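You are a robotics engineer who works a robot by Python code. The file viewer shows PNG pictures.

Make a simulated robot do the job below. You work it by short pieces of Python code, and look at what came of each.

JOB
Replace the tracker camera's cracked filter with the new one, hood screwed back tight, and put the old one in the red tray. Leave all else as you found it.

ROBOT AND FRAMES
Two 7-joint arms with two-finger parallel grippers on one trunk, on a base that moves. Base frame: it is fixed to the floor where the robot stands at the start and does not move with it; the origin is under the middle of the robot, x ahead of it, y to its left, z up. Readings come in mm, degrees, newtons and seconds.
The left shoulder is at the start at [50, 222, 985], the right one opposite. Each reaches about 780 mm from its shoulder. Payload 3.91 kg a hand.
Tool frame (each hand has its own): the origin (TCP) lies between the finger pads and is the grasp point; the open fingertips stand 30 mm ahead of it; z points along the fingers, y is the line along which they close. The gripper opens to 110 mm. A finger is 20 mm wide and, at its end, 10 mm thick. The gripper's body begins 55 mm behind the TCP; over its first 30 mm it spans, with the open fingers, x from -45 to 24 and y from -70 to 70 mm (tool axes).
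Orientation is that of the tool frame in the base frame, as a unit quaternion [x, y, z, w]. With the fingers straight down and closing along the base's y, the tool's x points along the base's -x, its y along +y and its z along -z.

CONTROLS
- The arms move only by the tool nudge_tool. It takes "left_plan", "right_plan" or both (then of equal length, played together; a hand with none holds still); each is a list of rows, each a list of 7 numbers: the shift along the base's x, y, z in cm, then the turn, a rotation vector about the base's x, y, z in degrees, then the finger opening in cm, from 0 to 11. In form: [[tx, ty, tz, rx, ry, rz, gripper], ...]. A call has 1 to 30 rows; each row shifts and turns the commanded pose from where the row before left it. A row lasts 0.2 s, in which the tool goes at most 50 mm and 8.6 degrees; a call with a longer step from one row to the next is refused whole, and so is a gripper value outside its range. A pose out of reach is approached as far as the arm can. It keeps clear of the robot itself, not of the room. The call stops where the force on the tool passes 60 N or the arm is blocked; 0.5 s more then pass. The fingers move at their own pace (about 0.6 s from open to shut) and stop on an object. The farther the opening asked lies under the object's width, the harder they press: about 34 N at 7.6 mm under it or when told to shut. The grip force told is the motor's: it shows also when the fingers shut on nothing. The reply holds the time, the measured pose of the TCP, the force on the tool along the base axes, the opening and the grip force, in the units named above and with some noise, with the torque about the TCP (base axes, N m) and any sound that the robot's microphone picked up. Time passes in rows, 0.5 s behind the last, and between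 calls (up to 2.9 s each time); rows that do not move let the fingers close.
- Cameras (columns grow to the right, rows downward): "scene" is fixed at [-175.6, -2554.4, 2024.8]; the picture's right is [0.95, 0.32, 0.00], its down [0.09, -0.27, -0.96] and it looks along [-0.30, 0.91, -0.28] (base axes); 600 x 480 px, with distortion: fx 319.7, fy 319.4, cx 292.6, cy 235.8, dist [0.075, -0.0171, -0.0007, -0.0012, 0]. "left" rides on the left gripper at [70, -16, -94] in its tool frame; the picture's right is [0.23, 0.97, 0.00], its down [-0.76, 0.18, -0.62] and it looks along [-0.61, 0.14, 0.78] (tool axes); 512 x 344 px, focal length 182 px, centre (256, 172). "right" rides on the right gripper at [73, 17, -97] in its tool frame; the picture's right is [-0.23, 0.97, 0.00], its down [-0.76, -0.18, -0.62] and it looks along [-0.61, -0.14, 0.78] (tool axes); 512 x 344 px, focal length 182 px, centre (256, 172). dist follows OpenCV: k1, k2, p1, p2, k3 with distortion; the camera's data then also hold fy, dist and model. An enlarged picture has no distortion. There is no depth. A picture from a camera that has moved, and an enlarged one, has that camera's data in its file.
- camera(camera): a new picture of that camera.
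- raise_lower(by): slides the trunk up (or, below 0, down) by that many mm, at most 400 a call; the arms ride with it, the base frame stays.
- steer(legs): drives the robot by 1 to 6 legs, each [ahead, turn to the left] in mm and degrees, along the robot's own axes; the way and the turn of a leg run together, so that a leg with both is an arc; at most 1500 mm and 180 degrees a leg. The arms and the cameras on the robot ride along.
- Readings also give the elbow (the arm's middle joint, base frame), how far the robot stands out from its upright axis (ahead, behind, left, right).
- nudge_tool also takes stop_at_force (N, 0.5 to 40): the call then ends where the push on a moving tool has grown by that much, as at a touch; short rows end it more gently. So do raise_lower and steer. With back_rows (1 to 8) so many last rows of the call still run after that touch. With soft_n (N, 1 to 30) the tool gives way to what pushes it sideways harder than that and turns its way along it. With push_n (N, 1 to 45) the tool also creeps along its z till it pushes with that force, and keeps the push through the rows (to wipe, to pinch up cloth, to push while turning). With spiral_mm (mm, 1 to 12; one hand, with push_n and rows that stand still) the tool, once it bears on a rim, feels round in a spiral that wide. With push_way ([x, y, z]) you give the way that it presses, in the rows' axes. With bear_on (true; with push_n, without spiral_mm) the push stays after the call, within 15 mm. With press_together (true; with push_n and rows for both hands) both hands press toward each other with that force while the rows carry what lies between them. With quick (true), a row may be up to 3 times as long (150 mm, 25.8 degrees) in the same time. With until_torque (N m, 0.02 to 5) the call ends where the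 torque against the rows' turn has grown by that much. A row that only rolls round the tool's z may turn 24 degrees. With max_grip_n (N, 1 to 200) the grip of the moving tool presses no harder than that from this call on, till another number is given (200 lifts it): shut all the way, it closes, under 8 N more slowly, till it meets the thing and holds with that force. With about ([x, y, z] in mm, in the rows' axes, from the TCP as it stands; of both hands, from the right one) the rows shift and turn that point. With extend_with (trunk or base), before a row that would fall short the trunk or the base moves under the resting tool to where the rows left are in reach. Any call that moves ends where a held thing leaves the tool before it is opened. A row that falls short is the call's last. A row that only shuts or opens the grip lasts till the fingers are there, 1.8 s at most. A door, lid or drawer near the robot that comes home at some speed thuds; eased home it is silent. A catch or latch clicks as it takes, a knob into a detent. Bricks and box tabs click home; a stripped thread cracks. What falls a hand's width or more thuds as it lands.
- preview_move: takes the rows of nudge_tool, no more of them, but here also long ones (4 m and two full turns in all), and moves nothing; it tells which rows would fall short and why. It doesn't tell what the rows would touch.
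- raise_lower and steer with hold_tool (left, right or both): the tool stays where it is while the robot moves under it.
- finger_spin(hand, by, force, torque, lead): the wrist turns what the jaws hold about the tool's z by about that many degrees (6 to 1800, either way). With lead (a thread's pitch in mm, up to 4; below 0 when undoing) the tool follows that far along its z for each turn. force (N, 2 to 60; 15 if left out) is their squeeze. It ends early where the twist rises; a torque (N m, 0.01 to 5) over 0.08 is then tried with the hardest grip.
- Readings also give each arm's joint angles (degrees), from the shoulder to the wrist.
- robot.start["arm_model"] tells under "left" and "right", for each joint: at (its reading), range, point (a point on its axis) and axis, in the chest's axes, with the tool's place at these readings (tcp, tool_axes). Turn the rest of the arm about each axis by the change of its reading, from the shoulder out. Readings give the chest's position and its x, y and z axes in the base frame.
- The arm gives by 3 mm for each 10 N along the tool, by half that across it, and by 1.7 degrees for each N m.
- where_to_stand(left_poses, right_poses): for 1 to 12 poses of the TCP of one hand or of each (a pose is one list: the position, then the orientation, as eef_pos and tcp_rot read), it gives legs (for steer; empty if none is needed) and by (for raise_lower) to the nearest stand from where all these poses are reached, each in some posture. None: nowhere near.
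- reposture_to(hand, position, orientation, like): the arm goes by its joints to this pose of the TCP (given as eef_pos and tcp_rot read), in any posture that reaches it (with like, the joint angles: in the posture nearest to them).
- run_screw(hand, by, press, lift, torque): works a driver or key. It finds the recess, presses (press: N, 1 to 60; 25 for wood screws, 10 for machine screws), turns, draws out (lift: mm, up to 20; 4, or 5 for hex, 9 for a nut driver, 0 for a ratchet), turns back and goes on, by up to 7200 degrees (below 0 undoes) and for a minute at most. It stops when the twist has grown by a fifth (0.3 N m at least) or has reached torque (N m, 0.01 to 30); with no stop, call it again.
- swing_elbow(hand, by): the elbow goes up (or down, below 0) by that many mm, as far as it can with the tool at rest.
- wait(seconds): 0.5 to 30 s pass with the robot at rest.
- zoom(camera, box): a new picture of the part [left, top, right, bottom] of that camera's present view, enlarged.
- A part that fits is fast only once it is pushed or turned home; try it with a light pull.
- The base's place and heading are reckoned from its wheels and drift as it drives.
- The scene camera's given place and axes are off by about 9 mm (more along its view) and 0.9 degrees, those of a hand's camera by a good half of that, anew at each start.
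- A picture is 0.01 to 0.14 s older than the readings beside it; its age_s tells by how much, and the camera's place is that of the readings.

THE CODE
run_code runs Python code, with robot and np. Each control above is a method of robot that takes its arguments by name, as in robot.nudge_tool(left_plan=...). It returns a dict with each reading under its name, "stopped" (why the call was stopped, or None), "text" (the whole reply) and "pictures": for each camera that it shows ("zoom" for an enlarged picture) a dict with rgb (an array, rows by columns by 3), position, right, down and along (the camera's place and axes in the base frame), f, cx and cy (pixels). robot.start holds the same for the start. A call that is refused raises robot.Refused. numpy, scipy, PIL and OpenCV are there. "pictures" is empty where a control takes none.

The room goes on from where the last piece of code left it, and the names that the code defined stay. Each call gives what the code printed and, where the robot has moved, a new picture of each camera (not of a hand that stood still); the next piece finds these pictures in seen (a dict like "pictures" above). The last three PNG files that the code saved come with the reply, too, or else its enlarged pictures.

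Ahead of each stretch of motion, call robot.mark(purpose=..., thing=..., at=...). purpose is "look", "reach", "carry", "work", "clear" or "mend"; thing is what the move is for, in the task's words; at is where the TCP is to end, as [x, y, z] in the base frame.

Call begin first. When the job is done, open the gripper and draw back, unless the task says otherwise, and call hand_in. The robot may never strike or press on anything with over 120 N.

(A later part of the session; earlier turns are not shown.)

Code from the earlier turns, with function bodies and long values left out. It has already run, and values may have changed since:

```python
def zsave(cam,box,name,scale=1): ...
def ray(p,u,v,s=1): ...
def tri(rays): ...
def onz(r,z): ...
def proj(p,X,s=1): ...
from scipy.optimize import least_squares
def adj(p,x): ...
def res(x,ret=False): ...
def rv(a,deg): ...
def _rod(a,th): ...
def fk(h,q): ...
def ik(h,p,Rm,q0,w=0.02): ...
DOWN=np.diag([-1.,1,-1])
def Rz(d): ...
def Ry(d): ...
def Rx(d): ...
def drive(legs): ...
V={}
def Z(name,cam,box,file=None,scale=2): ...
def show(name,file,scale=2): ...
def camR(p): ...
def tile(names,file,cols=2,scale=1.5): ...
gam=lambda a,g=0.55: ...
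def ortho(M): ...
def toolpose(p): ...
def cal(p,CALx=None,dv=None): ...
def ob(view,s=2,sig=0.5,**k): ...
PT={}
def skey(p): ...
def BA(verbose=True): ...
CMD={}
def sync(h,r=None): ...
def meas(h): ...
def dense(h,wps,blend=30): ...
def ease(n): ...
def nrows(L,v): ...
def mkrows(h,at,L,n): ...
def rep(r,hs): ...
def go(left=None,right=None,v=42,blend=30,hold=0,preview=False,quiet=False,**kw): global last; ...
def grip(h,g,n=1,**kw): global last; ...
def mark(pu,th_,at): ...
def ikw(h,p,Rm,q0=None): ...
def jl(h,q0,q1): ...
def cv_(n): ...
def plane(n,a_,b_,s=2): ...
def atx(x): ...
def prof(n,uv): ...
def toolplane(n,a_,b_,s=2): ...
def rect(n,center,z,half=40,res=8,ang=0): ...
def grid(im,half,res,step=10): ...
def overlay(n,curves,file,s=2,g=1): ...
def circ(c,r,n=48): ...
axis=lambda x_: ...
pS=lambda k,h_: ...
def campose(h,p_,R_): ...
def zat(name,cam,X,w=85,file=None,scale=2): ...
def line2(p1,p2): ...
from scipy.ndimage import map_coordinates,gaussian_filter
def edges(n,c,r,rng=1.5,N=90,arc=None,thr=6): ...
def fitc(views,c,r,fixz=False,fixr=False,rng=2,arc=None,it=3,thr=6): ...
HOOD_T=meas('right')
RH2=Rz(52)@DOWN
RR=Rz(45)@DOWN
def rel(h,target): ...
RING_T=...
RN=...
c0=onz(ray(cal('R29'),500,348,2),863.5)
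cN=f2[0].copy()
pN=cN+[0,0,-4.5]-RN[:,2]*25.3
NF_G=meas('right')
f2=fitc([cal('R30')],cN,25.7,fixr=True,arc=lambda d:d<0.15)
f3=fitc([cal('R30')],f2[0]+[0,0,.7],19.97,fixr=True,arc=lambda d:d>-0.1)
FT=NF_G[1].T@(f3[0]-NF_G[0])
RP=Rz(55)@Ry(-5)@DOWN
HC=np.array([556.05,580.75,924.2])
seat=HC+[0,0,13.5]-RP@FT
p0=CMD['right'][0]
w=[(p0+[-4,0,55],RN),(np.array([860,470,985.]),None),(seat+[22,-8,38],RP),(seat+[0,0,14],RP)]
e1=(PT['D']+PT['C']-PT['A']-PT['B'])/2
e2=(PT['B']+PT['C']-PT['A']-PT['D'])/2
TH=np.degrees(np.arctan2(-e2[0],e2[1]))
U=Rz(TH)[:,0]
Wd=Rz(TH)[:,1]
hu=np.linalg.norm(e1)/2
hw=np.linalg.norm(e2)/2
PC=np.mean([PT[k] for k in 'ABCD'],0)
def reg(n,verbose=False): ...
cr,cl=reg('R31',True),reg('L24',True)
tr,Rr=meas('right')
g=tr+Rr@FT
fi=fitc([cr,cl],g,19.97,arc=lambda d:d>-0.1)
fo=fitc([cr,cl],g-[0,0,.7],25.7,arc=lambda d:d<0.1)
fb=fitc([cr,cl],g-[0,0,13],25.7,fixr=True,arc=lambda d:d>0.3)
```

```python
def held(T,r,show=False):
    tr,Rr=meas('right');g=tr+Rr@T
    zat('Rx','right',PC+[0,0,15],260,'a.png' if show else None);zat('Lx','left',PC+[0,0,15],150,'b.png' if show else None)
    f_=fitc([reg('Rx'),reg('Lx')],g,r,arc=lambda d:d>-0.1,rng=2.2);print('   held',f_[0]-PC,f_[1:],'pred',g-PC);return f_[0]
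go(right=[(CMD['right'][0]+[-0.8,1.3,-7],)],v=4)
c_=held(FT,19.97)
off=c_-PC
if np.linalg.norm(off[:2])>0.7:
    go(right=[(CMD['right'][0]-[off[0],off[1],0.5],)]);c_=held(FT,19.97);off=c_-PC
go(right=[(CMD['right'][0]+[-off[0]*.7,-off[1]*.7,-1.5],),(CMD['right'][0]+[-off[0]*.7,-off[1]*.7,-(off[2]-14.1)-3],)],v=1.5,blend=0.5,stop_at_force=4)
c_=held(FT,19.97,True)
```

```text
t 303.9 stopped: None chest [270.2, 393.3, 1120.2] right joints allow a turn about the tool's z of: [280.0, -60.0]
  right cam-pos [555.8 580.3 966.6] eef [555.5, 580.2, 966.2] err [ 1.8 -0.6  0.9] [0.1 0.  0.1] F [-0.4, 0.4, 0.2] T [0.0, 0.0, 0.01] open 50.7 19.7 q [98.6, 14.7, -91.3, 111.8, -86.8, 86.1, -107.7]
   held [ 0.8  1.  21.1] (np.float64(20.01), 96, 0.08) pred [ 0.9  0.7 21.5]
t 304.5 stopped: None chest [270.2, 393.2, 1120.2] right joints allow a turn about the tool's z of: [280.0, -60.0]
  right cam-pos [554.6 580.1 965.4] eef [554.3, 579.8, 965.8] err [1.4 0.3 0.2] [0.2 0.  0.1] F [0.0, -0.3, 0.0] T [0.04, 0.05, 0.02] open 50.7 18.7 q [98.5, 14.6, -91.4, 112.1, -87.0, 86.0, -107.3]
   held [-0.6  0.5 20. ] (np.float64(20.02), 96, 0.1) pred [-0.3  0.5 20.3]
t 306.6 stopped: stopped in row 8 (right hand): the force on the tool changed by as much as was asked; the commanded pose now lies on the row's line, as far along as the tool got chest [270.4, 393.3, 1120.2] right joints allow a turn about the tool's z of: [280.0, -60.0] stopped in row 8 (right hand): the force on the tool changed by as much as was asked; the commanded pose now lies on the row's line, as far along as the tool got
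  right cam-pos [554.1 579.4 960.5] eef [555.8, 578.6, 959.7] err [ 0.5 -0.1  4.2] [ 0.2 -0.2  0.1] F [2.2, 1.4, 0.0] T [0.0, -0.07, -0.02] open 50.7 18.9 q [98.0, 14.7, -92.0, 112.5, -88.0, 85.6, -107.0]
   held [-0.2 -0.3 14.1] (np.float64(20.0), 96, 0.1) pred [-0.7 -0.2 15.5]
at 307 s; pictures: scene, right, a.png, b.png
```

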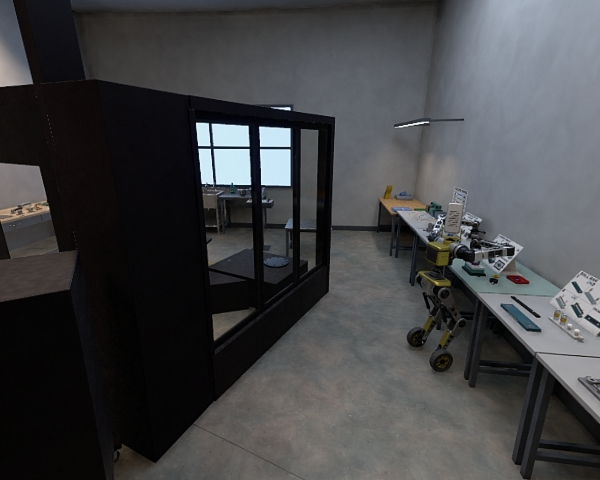

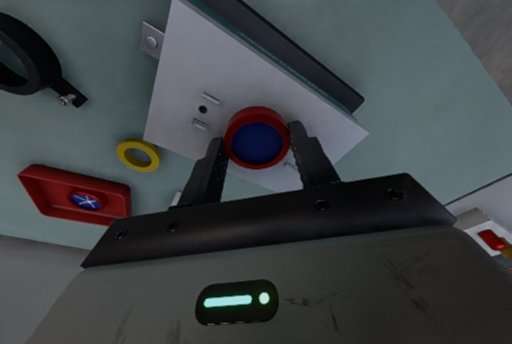

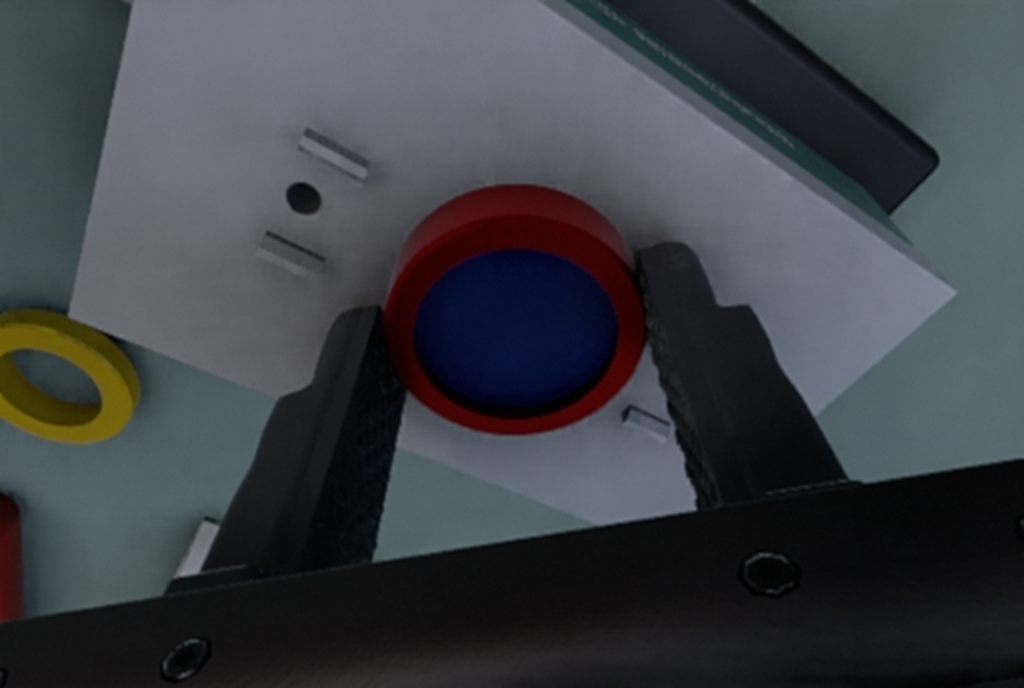

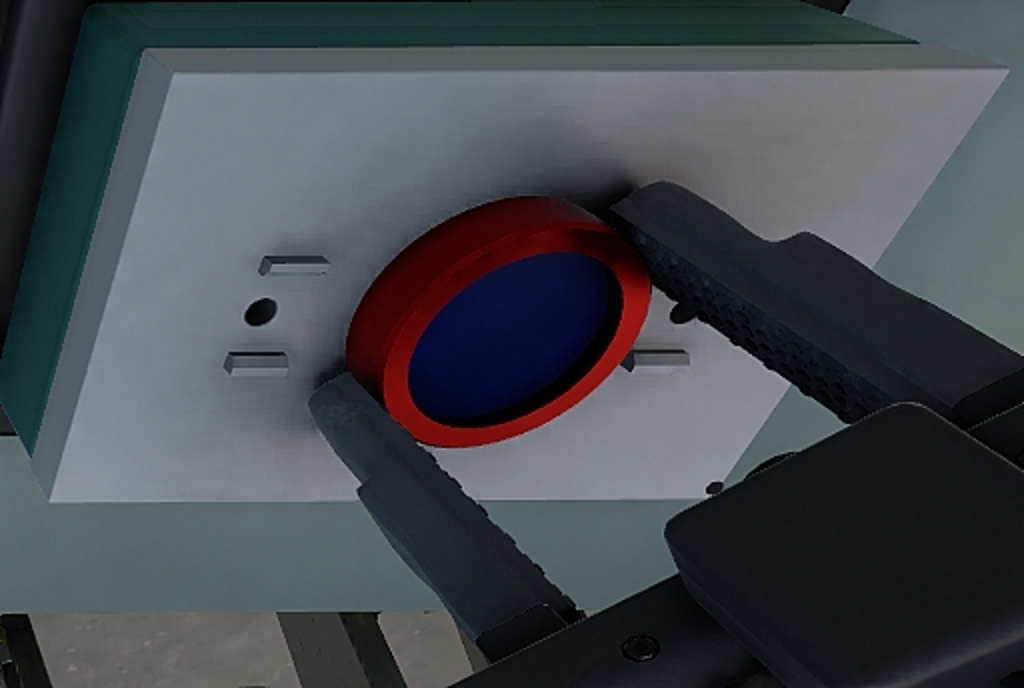

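```python
mark('clear','new filter',CMD['right'][0]+[0,0,30])
grip('right',64)
p0=CMD['right'][0]
mark('reach','spacer ring',RING_T[0])
go(right=[(p0+[0,0,36],RP),(np.array([695,520,990.]),RR,68),(RING_T[0]+[0,0,55],RR),(RING_T[0]+[0,0,20],RR)],v=38,blend=18)
zat('R32','right',RING_T[0]+[0,0,-25],170,'a.png');zat('L25','left',PC+[0,0,10],150,'b.png')
c0=RING_T[0]+[0,0,-22]
fo=fitc([cal('R32')],c0-[0,0,1],25.83,fixz=True,arc=lambda d:d<0.15,rng=4);print(fo)
fo=fitc([cal('R32')],fo[0],25.83,fixr=True,arc=lambda d:d<0.15);print(fo)
print('filter',fitc([reg('L25')],PC+[0,0,14.1],20,fixz=True,arc=lambda d:d>-0.1)[0]-PC)
```

```text
t 307.1 stopped: None chest [270.2, 393.2, 1120.2] left_mean force: [0.04, 0.04, -0.91] right_mean force: [0.78, 0.45, 0.47] right joints allow a turn about the tool's z of: [280.0, -60.0]
  right cam-pos [552.3 578.4 959.5] eef [553.7, 579.4, 959.6] err [-1.8 -1.  -1. ] [-0.  -0.   0.1] F [0.6, -0.4, -0.4] T [-0.05, -0.03, 0.01] open 64.0 0.0 q [98.0, 14.6, -92.1, 112.7, -88.0, 85.5, -106.8]
t 309.5 stopped: None chest [271.8, 393.9, 1120.7] right joints allow a turn about the tool's z of: [300.0, -40.0]
  right cam-pos [712.6 511.9 900.8] eef [711.8, 512.6, 901.2] err [-0.3 -0.7 -2.7] [-0.   0.2  0.3] F [-0.8, -0.6, -0.6] T [0.03, -0.01, 0.03] open 67.7 0.1 q [90.7, 34.4, -96.4, 100.4, -90.3, 84.1, -128.9]
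(array([714.2, 512.3, 860.5]), np.float64(26.03), 49, 0.05)
(array([713.7, 512.1, 861.5]), np.float64(25.83), 49, 0.05)
filter [-0.4 -0.2 14.1]
at 310 s; pictures: scene, right, a.png, b.png
```

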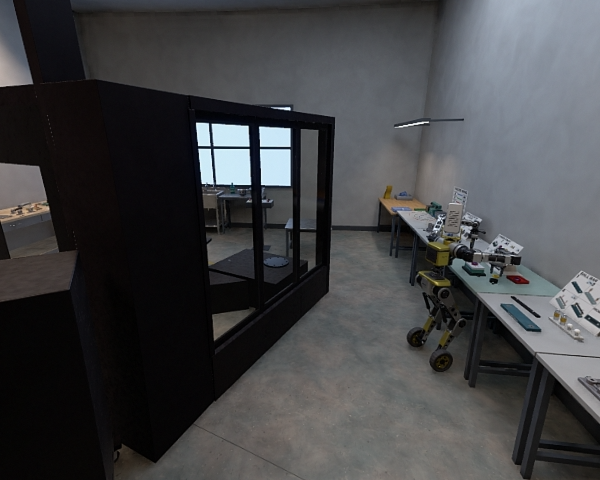

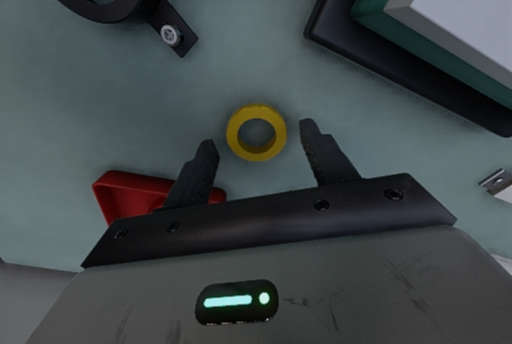

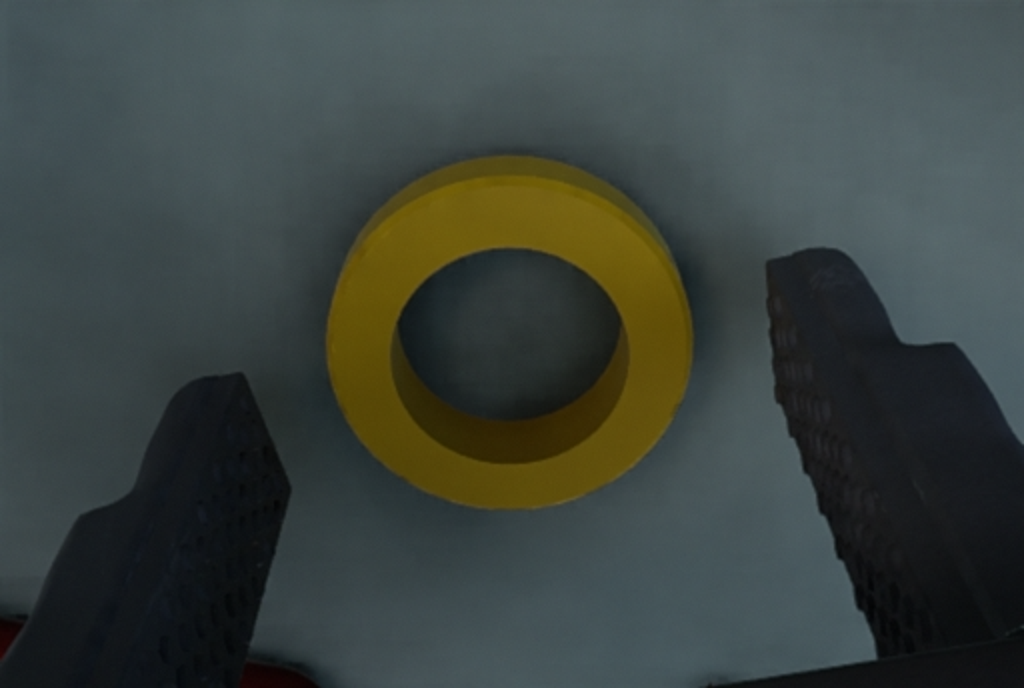

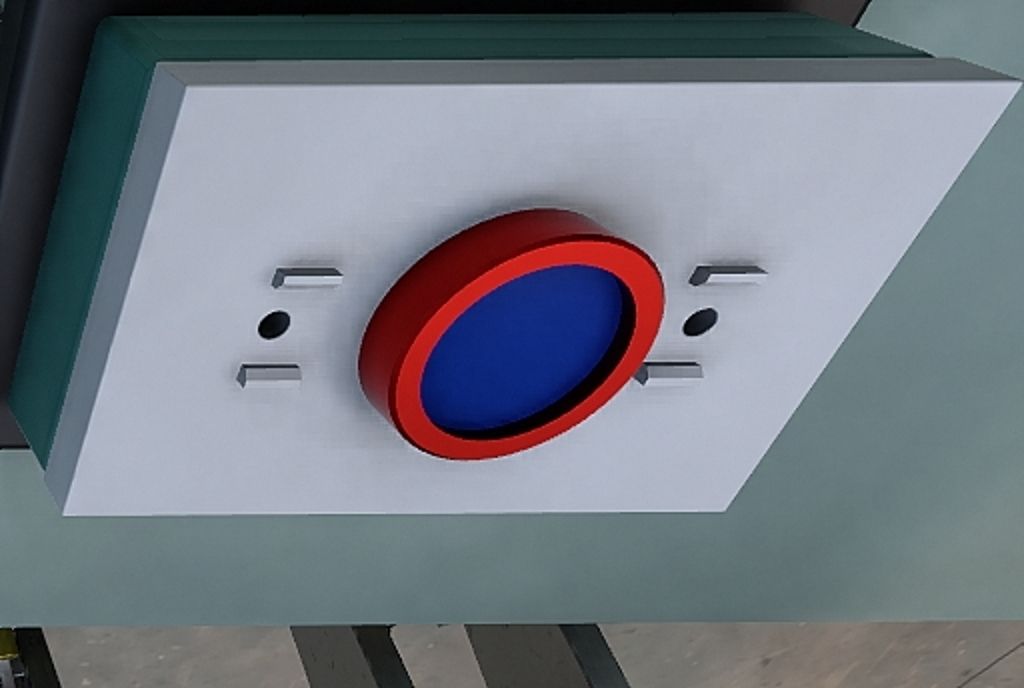

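```python
go(right=[(rel('right',[713.7,512.1,884.6]),RR,60)],v=8)
grip('right',0,max_grip_n=15)
tr,Rr=meas('right');zat('R33','right',tr+[0,0,-25],200,'c.png')
fo=fitc([cal('R33')],fo[0],25.83,fixr=True,arc=lambda d:d<0.15,rng=3)
GT=Rr.T@(fo[0]+[0,0,1.1]-tr);print('ring top in tool',GT)
assert 20<GT[2]<26
FC=PC+[-0.3,-0.2,0]
seat=FC+[0,0,23.3]-RR@GT
mark('carry','spacer ring',seat)
sync('right');p0=CMD['right'][0]
go(right=[(p0+[0,0,65],RR),(np.array([690,522,1000.]),None),(seat+[20,-8,34],RR),(seat+[0,0,10],RR)],v=36,blend=20)
c_=held(GT,16.8,True)
```

```text
t 310.5 stopped: None chest [271.8, 393.9, 1120.7] right joints allow a turn about the tool's z of: [300.0, -40.0]
  right cam-pos [713.2 511.9 884.5] eef [714.6, 513.1, 885.0] err [-0.8 -0.8 -2.7] [-0.1  0.3  0.2] F [0.2, -0.2, -0.7] T [-0.03, 0.02, 0.0] open 59.7 0.0 q [89.0, 34.2, -97.2, 99.6, -91.9, 82.5, -129.4]
t 311.6 stopped: None chest [271.8, 393.9, 1120.7] left_mean force: [0.06, 0.0, -0.85] right_mean force: [0.19, 0.03, 0.15] right joints allow a turn about the tool's z of: [300.0, -40.0]
  right cam-pos [713.5 511.7 884.1] eef [714.9, 512.9, 884.5] err [-0.5 -1.  -3.1] [-0.1  0.3  0.2] F [-0.3, 0.6, -0.6] T [-0.01, 0.04, -0.05] open 50.6 13.6 q [89.0, 34.2, -97.3, 99.5, -91.9, 82.5, -129.4]
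ring top in tool [ 0.5 -0.4 22.3]
t 314.0 stopped: None chest [271.8, 394.0, 1120.7] right joints allow a turn about the tool's z of: [330.0, -70.0]
  right cam-pos [555.9 579.5 980.7] eef [556.7, 579.6, 980.4] err [ 0.  -1.8  1.1] [-0.1  0.  -0.2] F [-0.2, -0.2, -1.1] T [0.01, -0.02, 0.0] open 50.6 13.3 q [99.7, 13.6, -89.8, 107.2, -80.2, 89.5, -100.8]
   held [ 0.7 -1.  34.8] (np.float64(16.8), 95, 0.05) pred [-0.3 -2.  34.4]
at 314 s; pictures: scene, right, c.png, a.png, b.png
```

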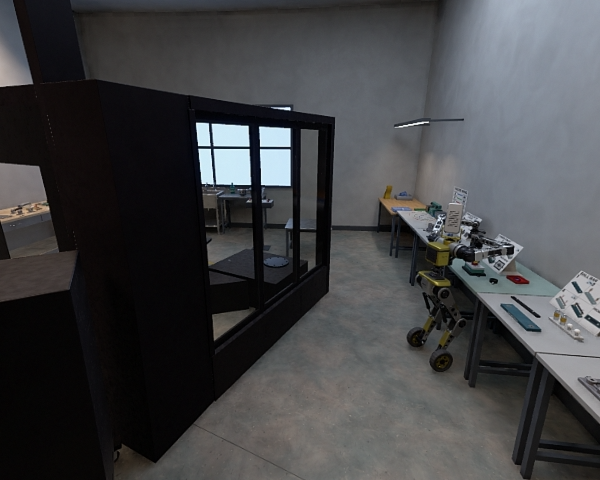

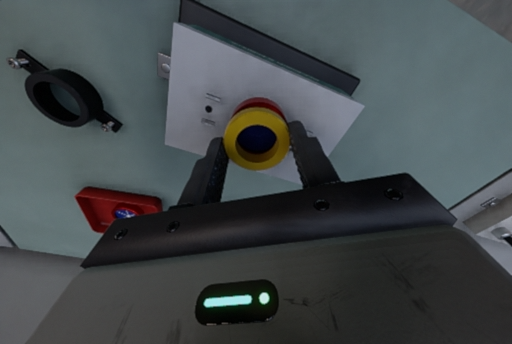

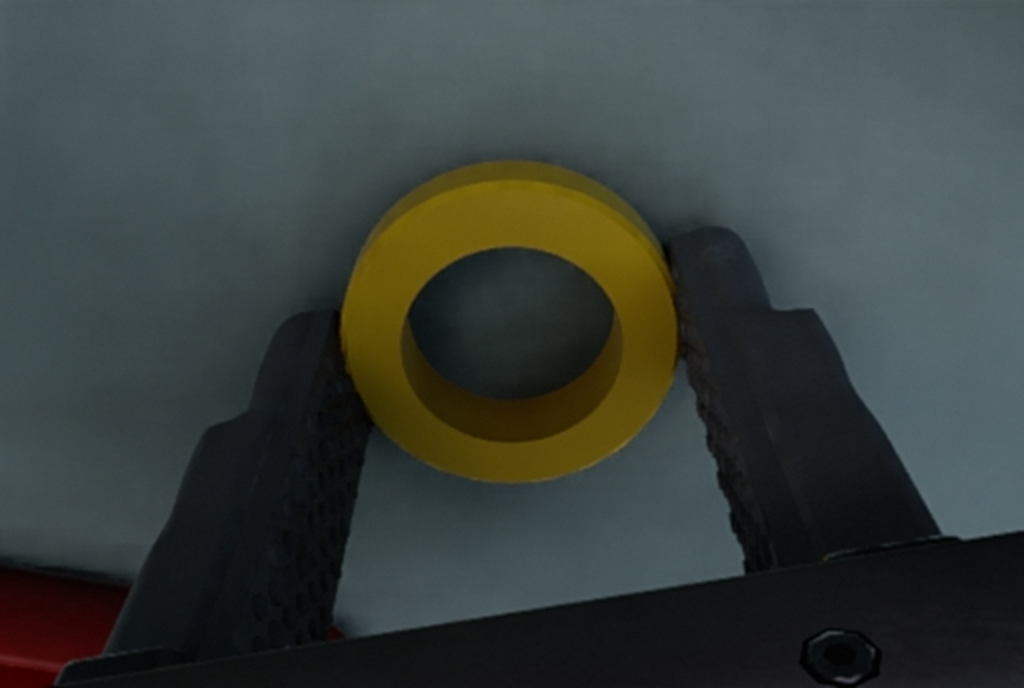

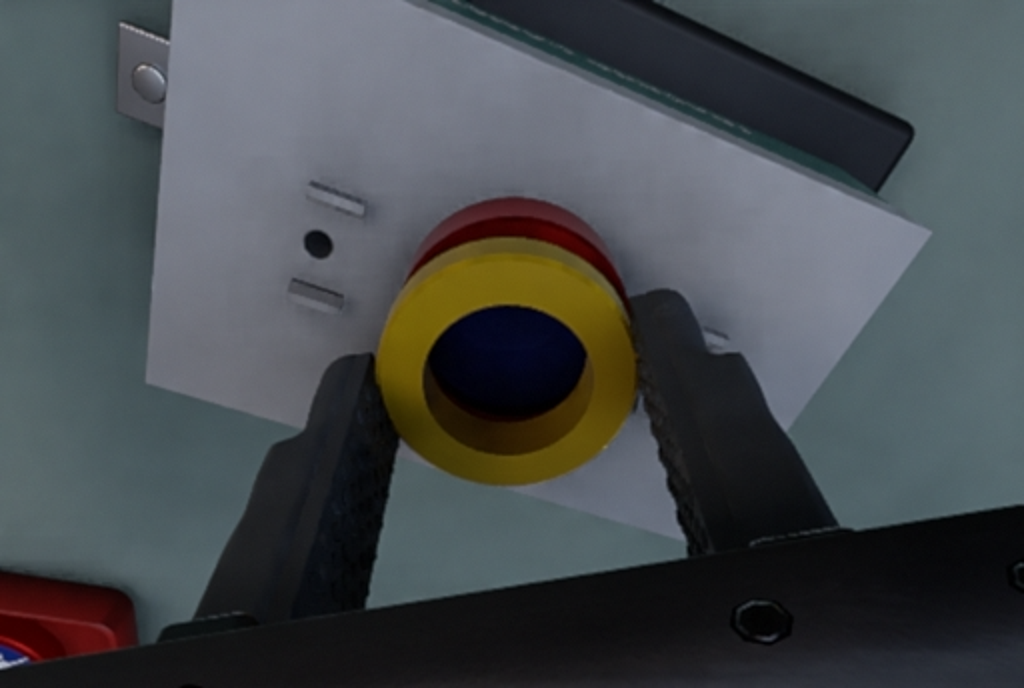

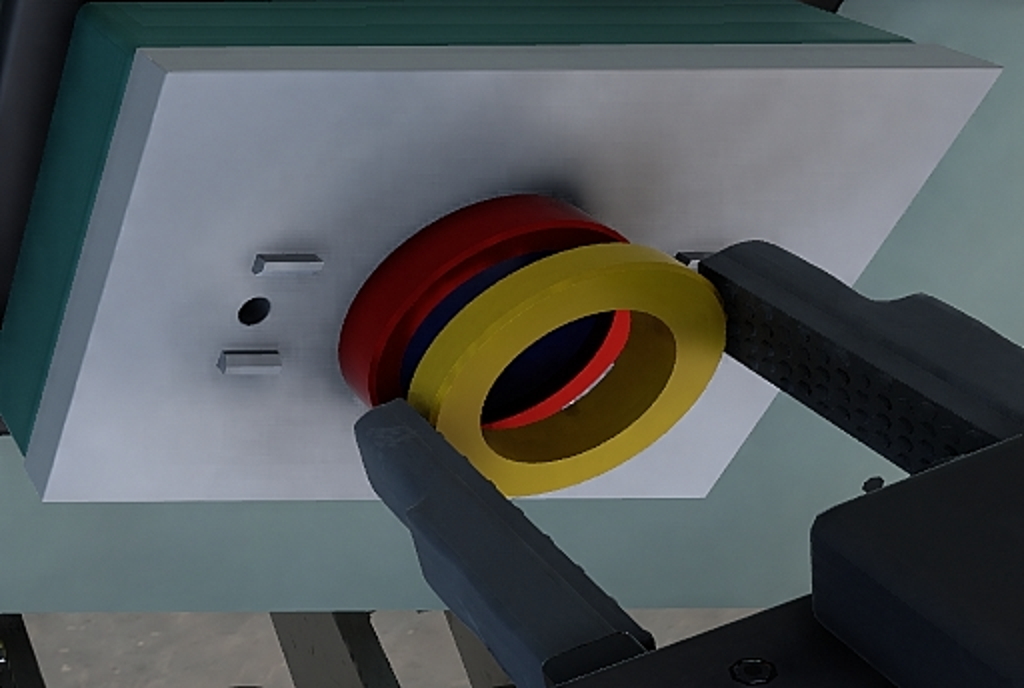

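```python
print('orig ring',fitc([reg('R22'),reg('L19')],PC+[0,0,23.3],16.8,arc=lambda d:d>-0.1)[0]-PC)
off=c_-FC
go(right=[(CMD['right'][0]+[-off[0],-off[1],-6.5],)],v=4,quiet=True)
c_=held(GT,16.8);off=c_-FC
go(right=[(CMD['right'][0]+[-off[0]*.8,-off[1]*.8,-0.8],),(CMD['right'][0]+[-off[0]*.8,-off[1]*.8,-(off[2]-23.2)-3],)],v=1.3,blend=0.5,stop_at_force=4)
c_=held(GT,16.8,True)
```

```text
orig ring [-1.   0.7 23.4]
   held [ 0.6  0.9 28.3] (np.float64(16.79), 95, 0.06) pred [ 0.2 -0.4 29.4]
t 316.4 stopped: stopped in row 6 (right hand): the force on the tool changed by as much as was asked; the commanded pose now lies on the row's line, as far along as the tool got chest [271.8, 393.9, 1120.6] right joints allow a turn about the tool's z of: [330.0, -70.0] stopped in row 6 (right hand): the force on the tool changed by as much as was asked; the commanded pose now lies on the row's line, as far along as the tool got
  right cam-pos [554.1 581.5 973.8] eef [554.9, 581.8, 973.5] err [-0.1  0.4  8.7] [-0.  -0.  -0.2] F [-0.8, -0.5, -0.7] T [-0.03, -0.02, 0.03] open 50.6 12.9 q [98.9, 13.2, -90.6, 107.3, -81.2, 88.9, -100.4]
   held [-0.8  0.3 26.5] (np.float64(16.77), 95, 0.06) pred [-2.1  0.1 27.4]
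at 316 s; pictures: scene, right, a.png, b.png
```

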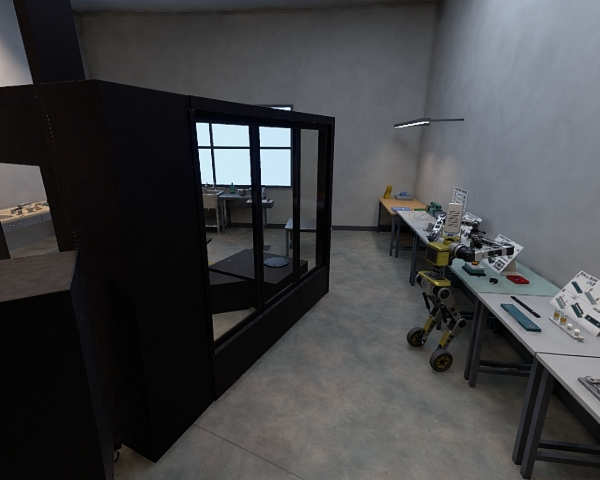

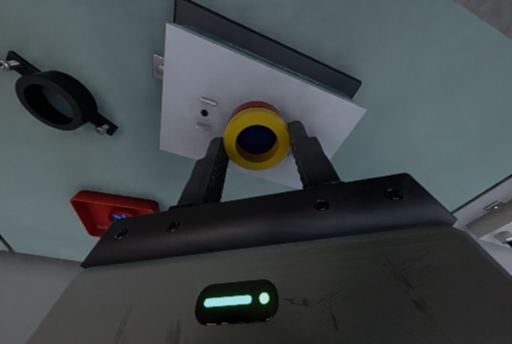

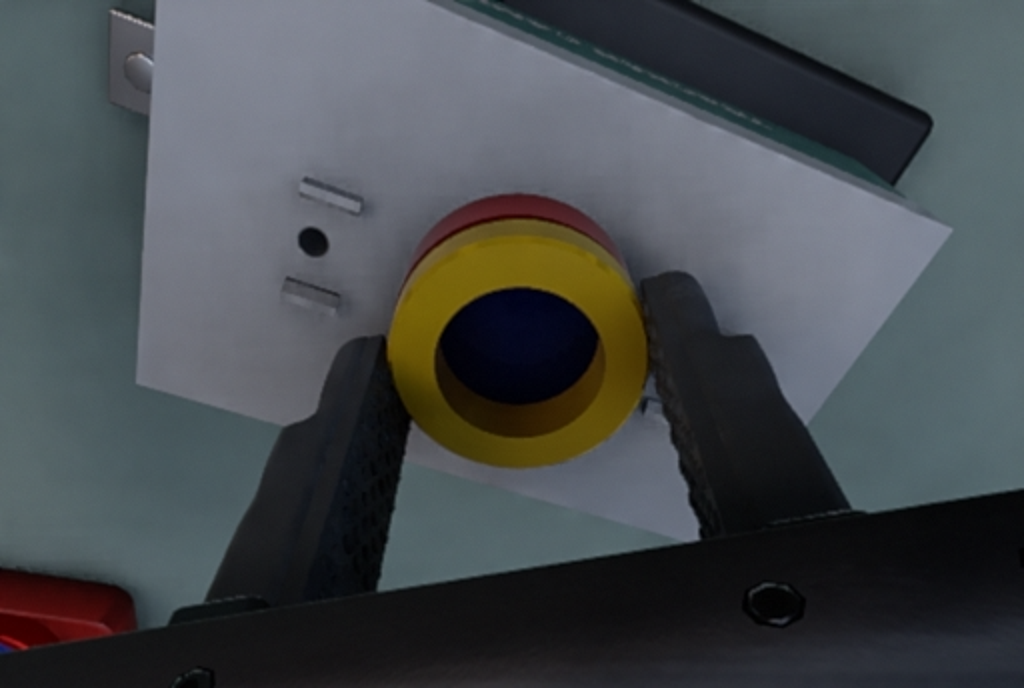

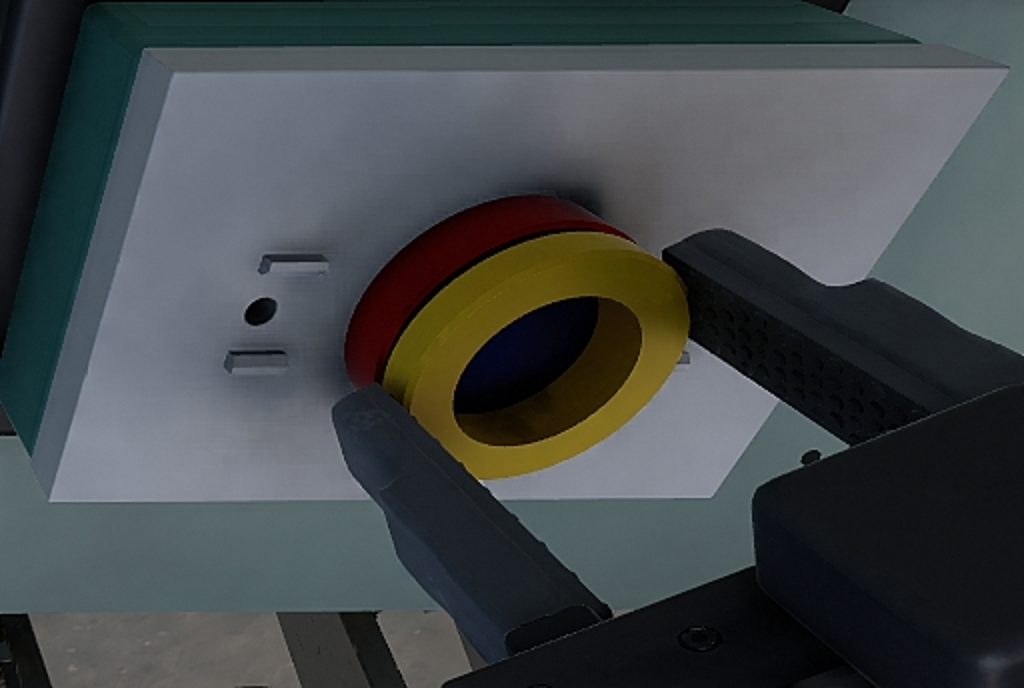

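```python
fb=fitc([reg('Rx'),reg('Lx')],PC+[0,0,0.3],25.75,fixr=True,fixz=True,arc=lambda d:d>0.2);print('filter',fb[0]-PC)
mark('work','spacer ring',seat)
last=robot.nudge_tool(right_plan=[[0,0,0,0,0,0,0]]*3,push_n=6,spiral_mm=2)
rep(last,['right']);sync('right')
c_=held(GT,16.8,True)
```

```text
filter [-0.4  0.1  0.3]
t 323.3 stopped: stopped in row 3 (right hand): it sank and bears again, or is held from two sides; the commanded pose is now the measured one chest [271.8, 393.9, 1120.5] left_mean force: [0.02, 0.1, -0.85] right_mean force: [0.84, -0.41, 5.45] right joints allow a turn about the tool's z of: [330.0, -70.0] the right tool went since the first touch: [1.7, -1.8, -3.2] stopped in row 3 (right hand): it sank and bears again, or is held from two sides; the commanded pose is now the measured one
  right cam-pos [556.5 579.8 968.5] eef [557.0, 579.8, 967.6] err [ 2.4 -1.8 -5.3] [0.3 0.3 0.2] F [0.0, 1.2, 0.0] T [0.01, 0.02, 0.01] open 50.6 13.6 q [98.2, 13.9, -90.5, 107.8, -82.0, 88.5, -101.0]
   held [ 1.2 -0.9 23.4] (np.float64(16.76), 95, 0.05) pred [ 0.2 -1.6 22.1]
at 323 s; pictures: scene, right, a.png, b.png
```

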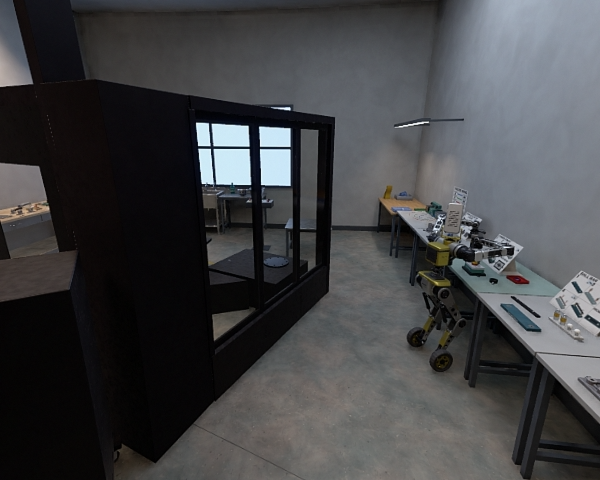

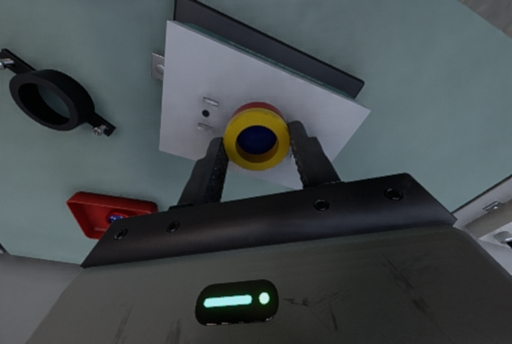

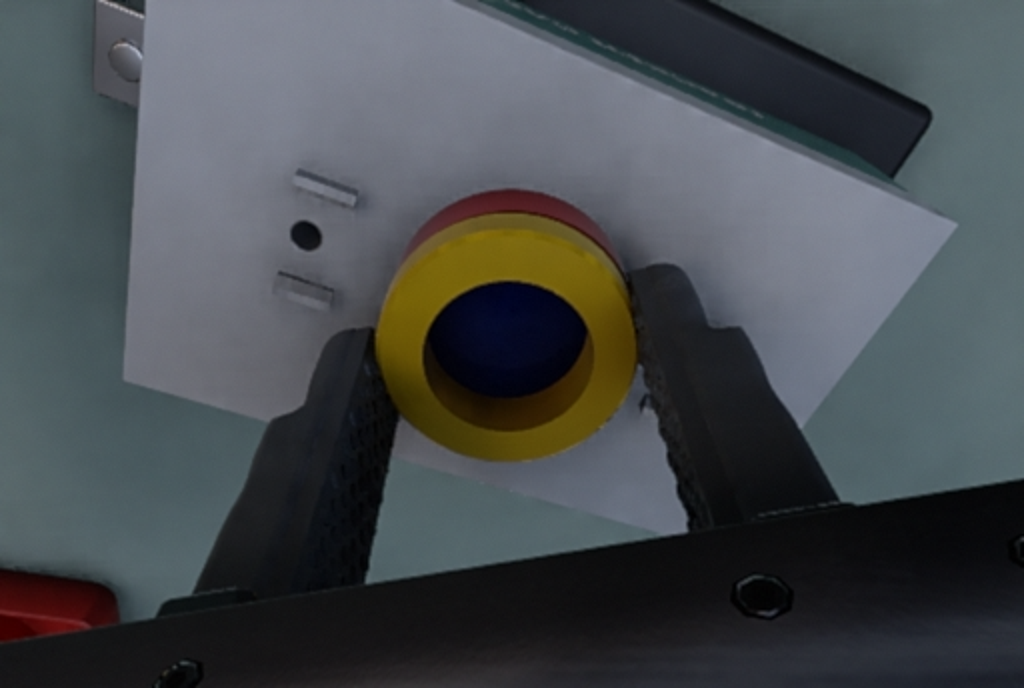

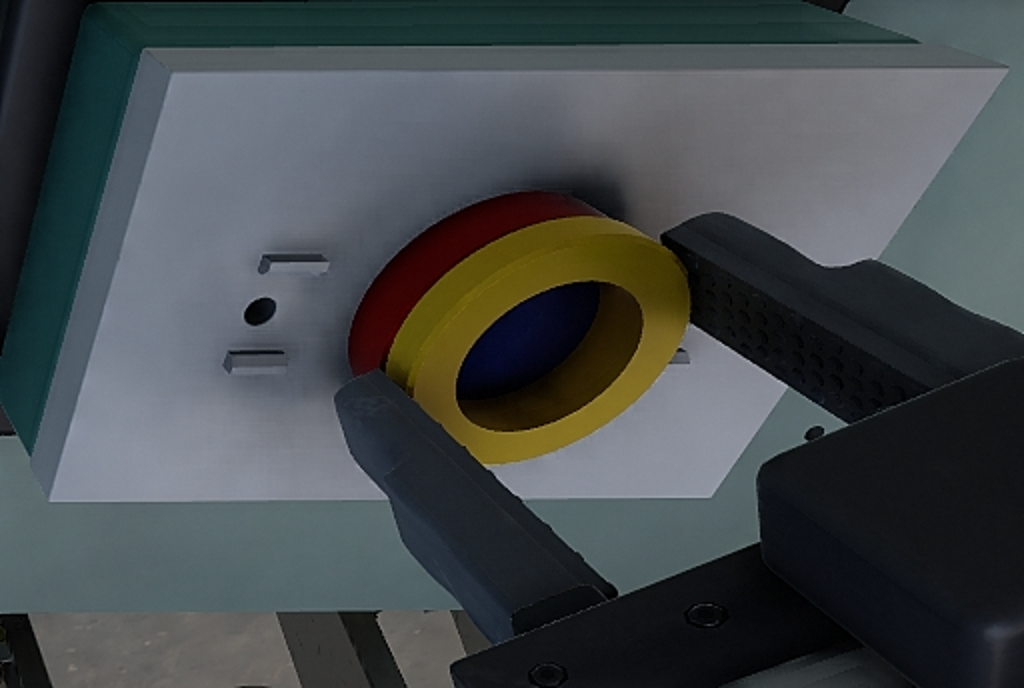

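```python
off=c_-PC
go(right=[(CMD['right'][0]+[-off[0],-off[1],0.2],)],hold=2)
c_=held(GT,16.8)
```

```text
t 324.0 stopped: None chest [271.8, 393.9, 1120.6] left_mean force: [0.03, 0.03, -0.54] right_mean force: [-0.02, 0.24, -0.27] right joints allow a turn about the tool's z of: [330.0, -70.0]
  right cam-pos [556.4 579.8 968.5] eef [556.9, 579.9, 967.5] err [ 1.1 -0.9 -0.2] [-0.1 -0.  -0. ] F [-0.3, -0.2, 0.4] T [0.01, -0.03, -0.03] open 50.6 13.1 q [98.2, 13.9, -90.6, 107.8, -82.0, 88.5, -100.9]
   held [ 1.1 -0.9 23.4] (np.float64(16.77), 95, 0.05) pred [ 0.1 -1.6 22.1]
at 324 s; pictures: scene, 435_zoom.png, 437_zoom.png
```

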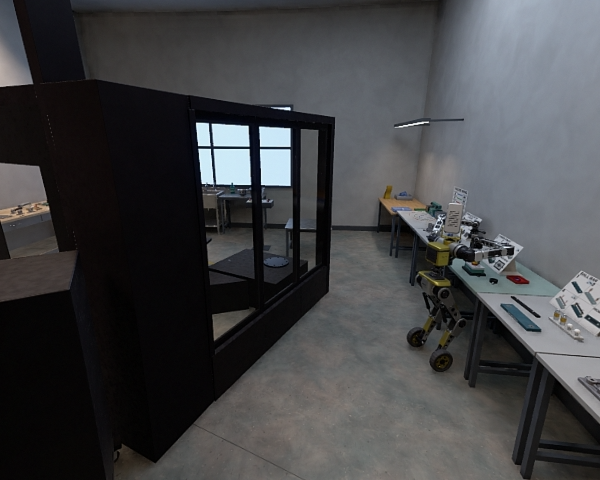

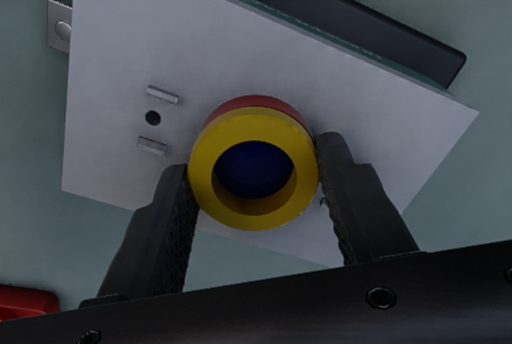

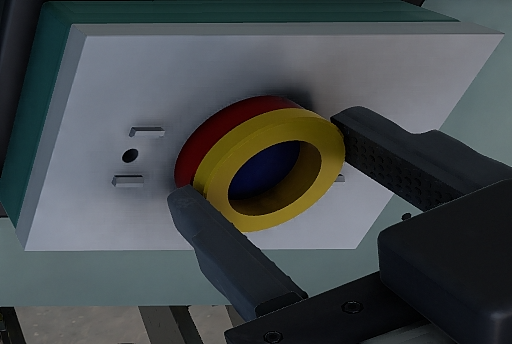

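```python
off=c_-PC
go(right=[(CMD['right'][0]+[-off[0],-off[1],0],)],quiet=True)
c_=held(GT,16.8)
if np.linalg.norm((c_-PC)[:2])<0.8:
    mark('clear','spacer ring',CMD['right'][0]+[0,0,30])
    grip('right',66)
    p0=CMD['right'][0]
    mark('reach','hood',HOOD_T[0])
    go(right=[(p0+[0,0,32],RR),(np.array([650,420,1000.]),RH2,80),(HOOD_T[0]+[0,0,75],RH2),(HOOD_T[0]+[0,0,36],RH2)],v=38,blend=18)
    zat('R34','right',HOOD_T[0]+[0,0,-20],220,'a.png');zat('L26','left',PC+[0,0,10],150,'b.png')
    print('ring',fitc([reg('L26')],PC+[0,0,23.4],16.8,fixz=True,arc=lambda d:d>-0.1)[0]-PC)
```

```text
held [-0.7  0.  23.3] (np.float64(16.77), 95, 0.06) pred [-1.7 -1.5 23.9]
t 325.2 stopped: None chest [271.8, 393.9, 1120.6] left_mean force: [-0.15, 0.05, -0.72] right_mean force: [0.05, -0.08, -0.07] right joints allow a turn about the tool's z of: [330.0, -70.0]
  right cam-pos [554.5 580.  970.4] eef [556.1, 580.6, 968.8] err [ 0.3 -1.6  1.7] [ 0.  -0.2 -0. ] F [0.7, -0.5, 1.1] T [0.01, -0.04, -0.03] open 65.6 0.0 q [98.2, 13.5, -90.6, 107.8, -82.0, 88.5, -100.6]
t 327.9 stopped: None chest [270.4, 393.5, 1122.9] right joints allow a turn about the tool's z of: [300.0, -40.0]
  right cam-pos [667.3 386.7 919.6] eef [668.6, 386.1, 919.5] err [-0.8 -0.9 -1. ] [-0.  -0.2  0. ] F [-0.2, 0.1, -0.6] T [-0.01, 0.02, 0.0] open 79.3 0.1 q [90.3, 59.6, -92.9, 128.8, -91.8, 88.0, -132.4]
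ring [-0.9  0.3 23.4]
at 328 s; pictures: scene, right, a.png, b.png
```

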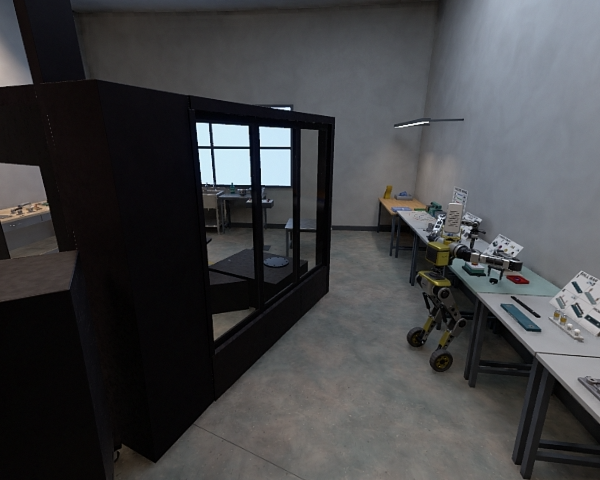

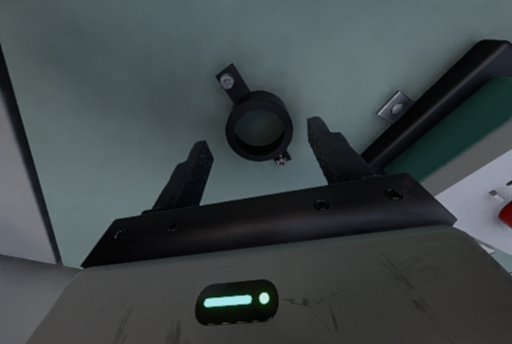

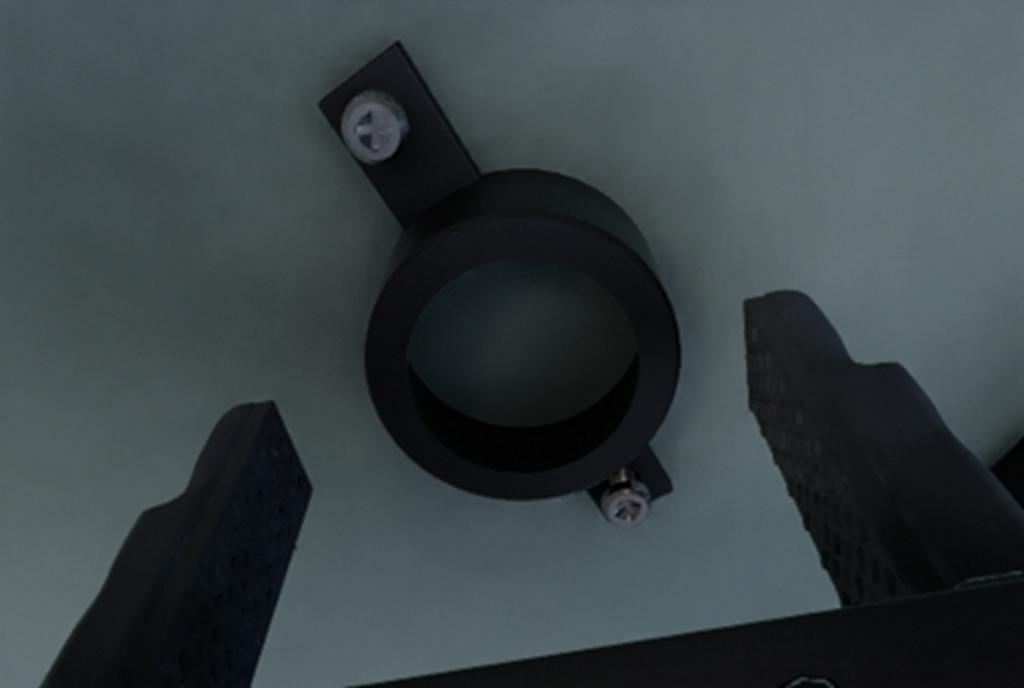

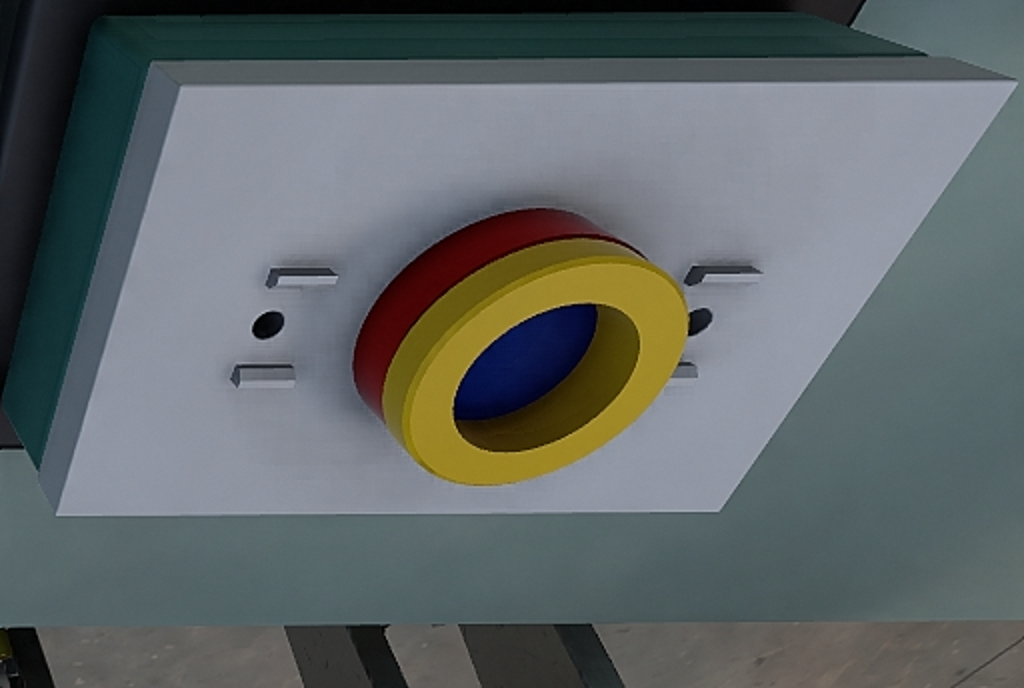

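```python
fo=fitc([cal('R34')],HOOD_T[0]+[0,0,-8],29.6,fixr=True,arc=lambda d:d<0.15,rng=3);print(fo)
assert np.linalg.norm(fo[0][:2]-HOOD_T[0][:2])<4
go(right=[(rel('right',[fo[0][0],fo[0][1],885.5]),RH2,68)],v=14)
grip('right',0,max_grip_n=20)
tr,Rr=meas('right')
mark('carry','hood',PC+[0,0,35])
go(right=[(CMD['right'][0]+[0,0,18],)],v=5)
tr,Rr=meas('right');zat('R35','right',tr+[0,0,-24],260,'a.png');Z('S12','scene',[486,273,506,289],'c.png')
fo=fitc([cal('R35')],tr+[0,0,-9],29.6,fixr=True,arc=lambda d:d<0.15,rng=3);HT=Rr.T@(fo[0]+[0,0,1]-tr);print('hood top in tool',HT,fo)
```

```text
(array([667.4, 388.9, 875.2]), np.float64(29.6), 44, 0.03)
t 328.9 stopped: None chest [270.4, 393.5, 1122.9] right joints allow a turn about the tool's z of: [300.0, -40.0]
  right cam-pos [666.1 389.  885.5] eef [667.4, 388.8, 885.5] err [-2.1 -0.8 -0.9] [-0.2 -0.2  0. ] F [-0.7, 0.7, 0.3] T [0.02, 0.01, 0.0] open 67.4 0.0 q [85.8, 58.5, -95.3, 127.8, -97.4, 84.5, -131.9]
t 329.7 stopped: None chest [270.4, 393.5, 1122.9] left_mean force: [0.04, 0.06, -0.63] right_mean force: [-0.1, -0.37, 0.14] right joints allow a turn about the tool's z of: [300.0, -40.0]
  right cam-pos [666.5 388.8 885.4] eef [667.8, 388.7, 885.3] err [-1.8 -1.  -1.1] [-0.2 -0.2  0. ] F [-0.8, 0.2, 0.4] T [0.05, 0.0, -0.01] open 58.5 19.0 q [85.8, 58.6, -95.4, 127.8, -97.5, 84.4, -132.0]
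t 331.2 stopped: None chest [270.4, 393.5, 1122.9] right joints allow a turn about the tool's z of: [300.0, -40.0]
  right cam-pos [668.4 389.4 903.8] eef [668.3, 388.6, 905.7] err [ 0.1 -0.4 -0.7] [-0.2 -0.2 -0. ] F [0.5, 0.2, 0.1] T [-0.02, -0.03, 0.0] open 58.5 18.5 q [87.9, 58.8, -93.4, 128.0, -94.3, 86.7, -132.3]
hood top in tool [ 0.1 -0.3  9.3] (array([668.6, 389.1, 893.5]), np.float64(29.6), 45, 0.05)
at 331 s; pictures: scene, right, a.png, c.png
```

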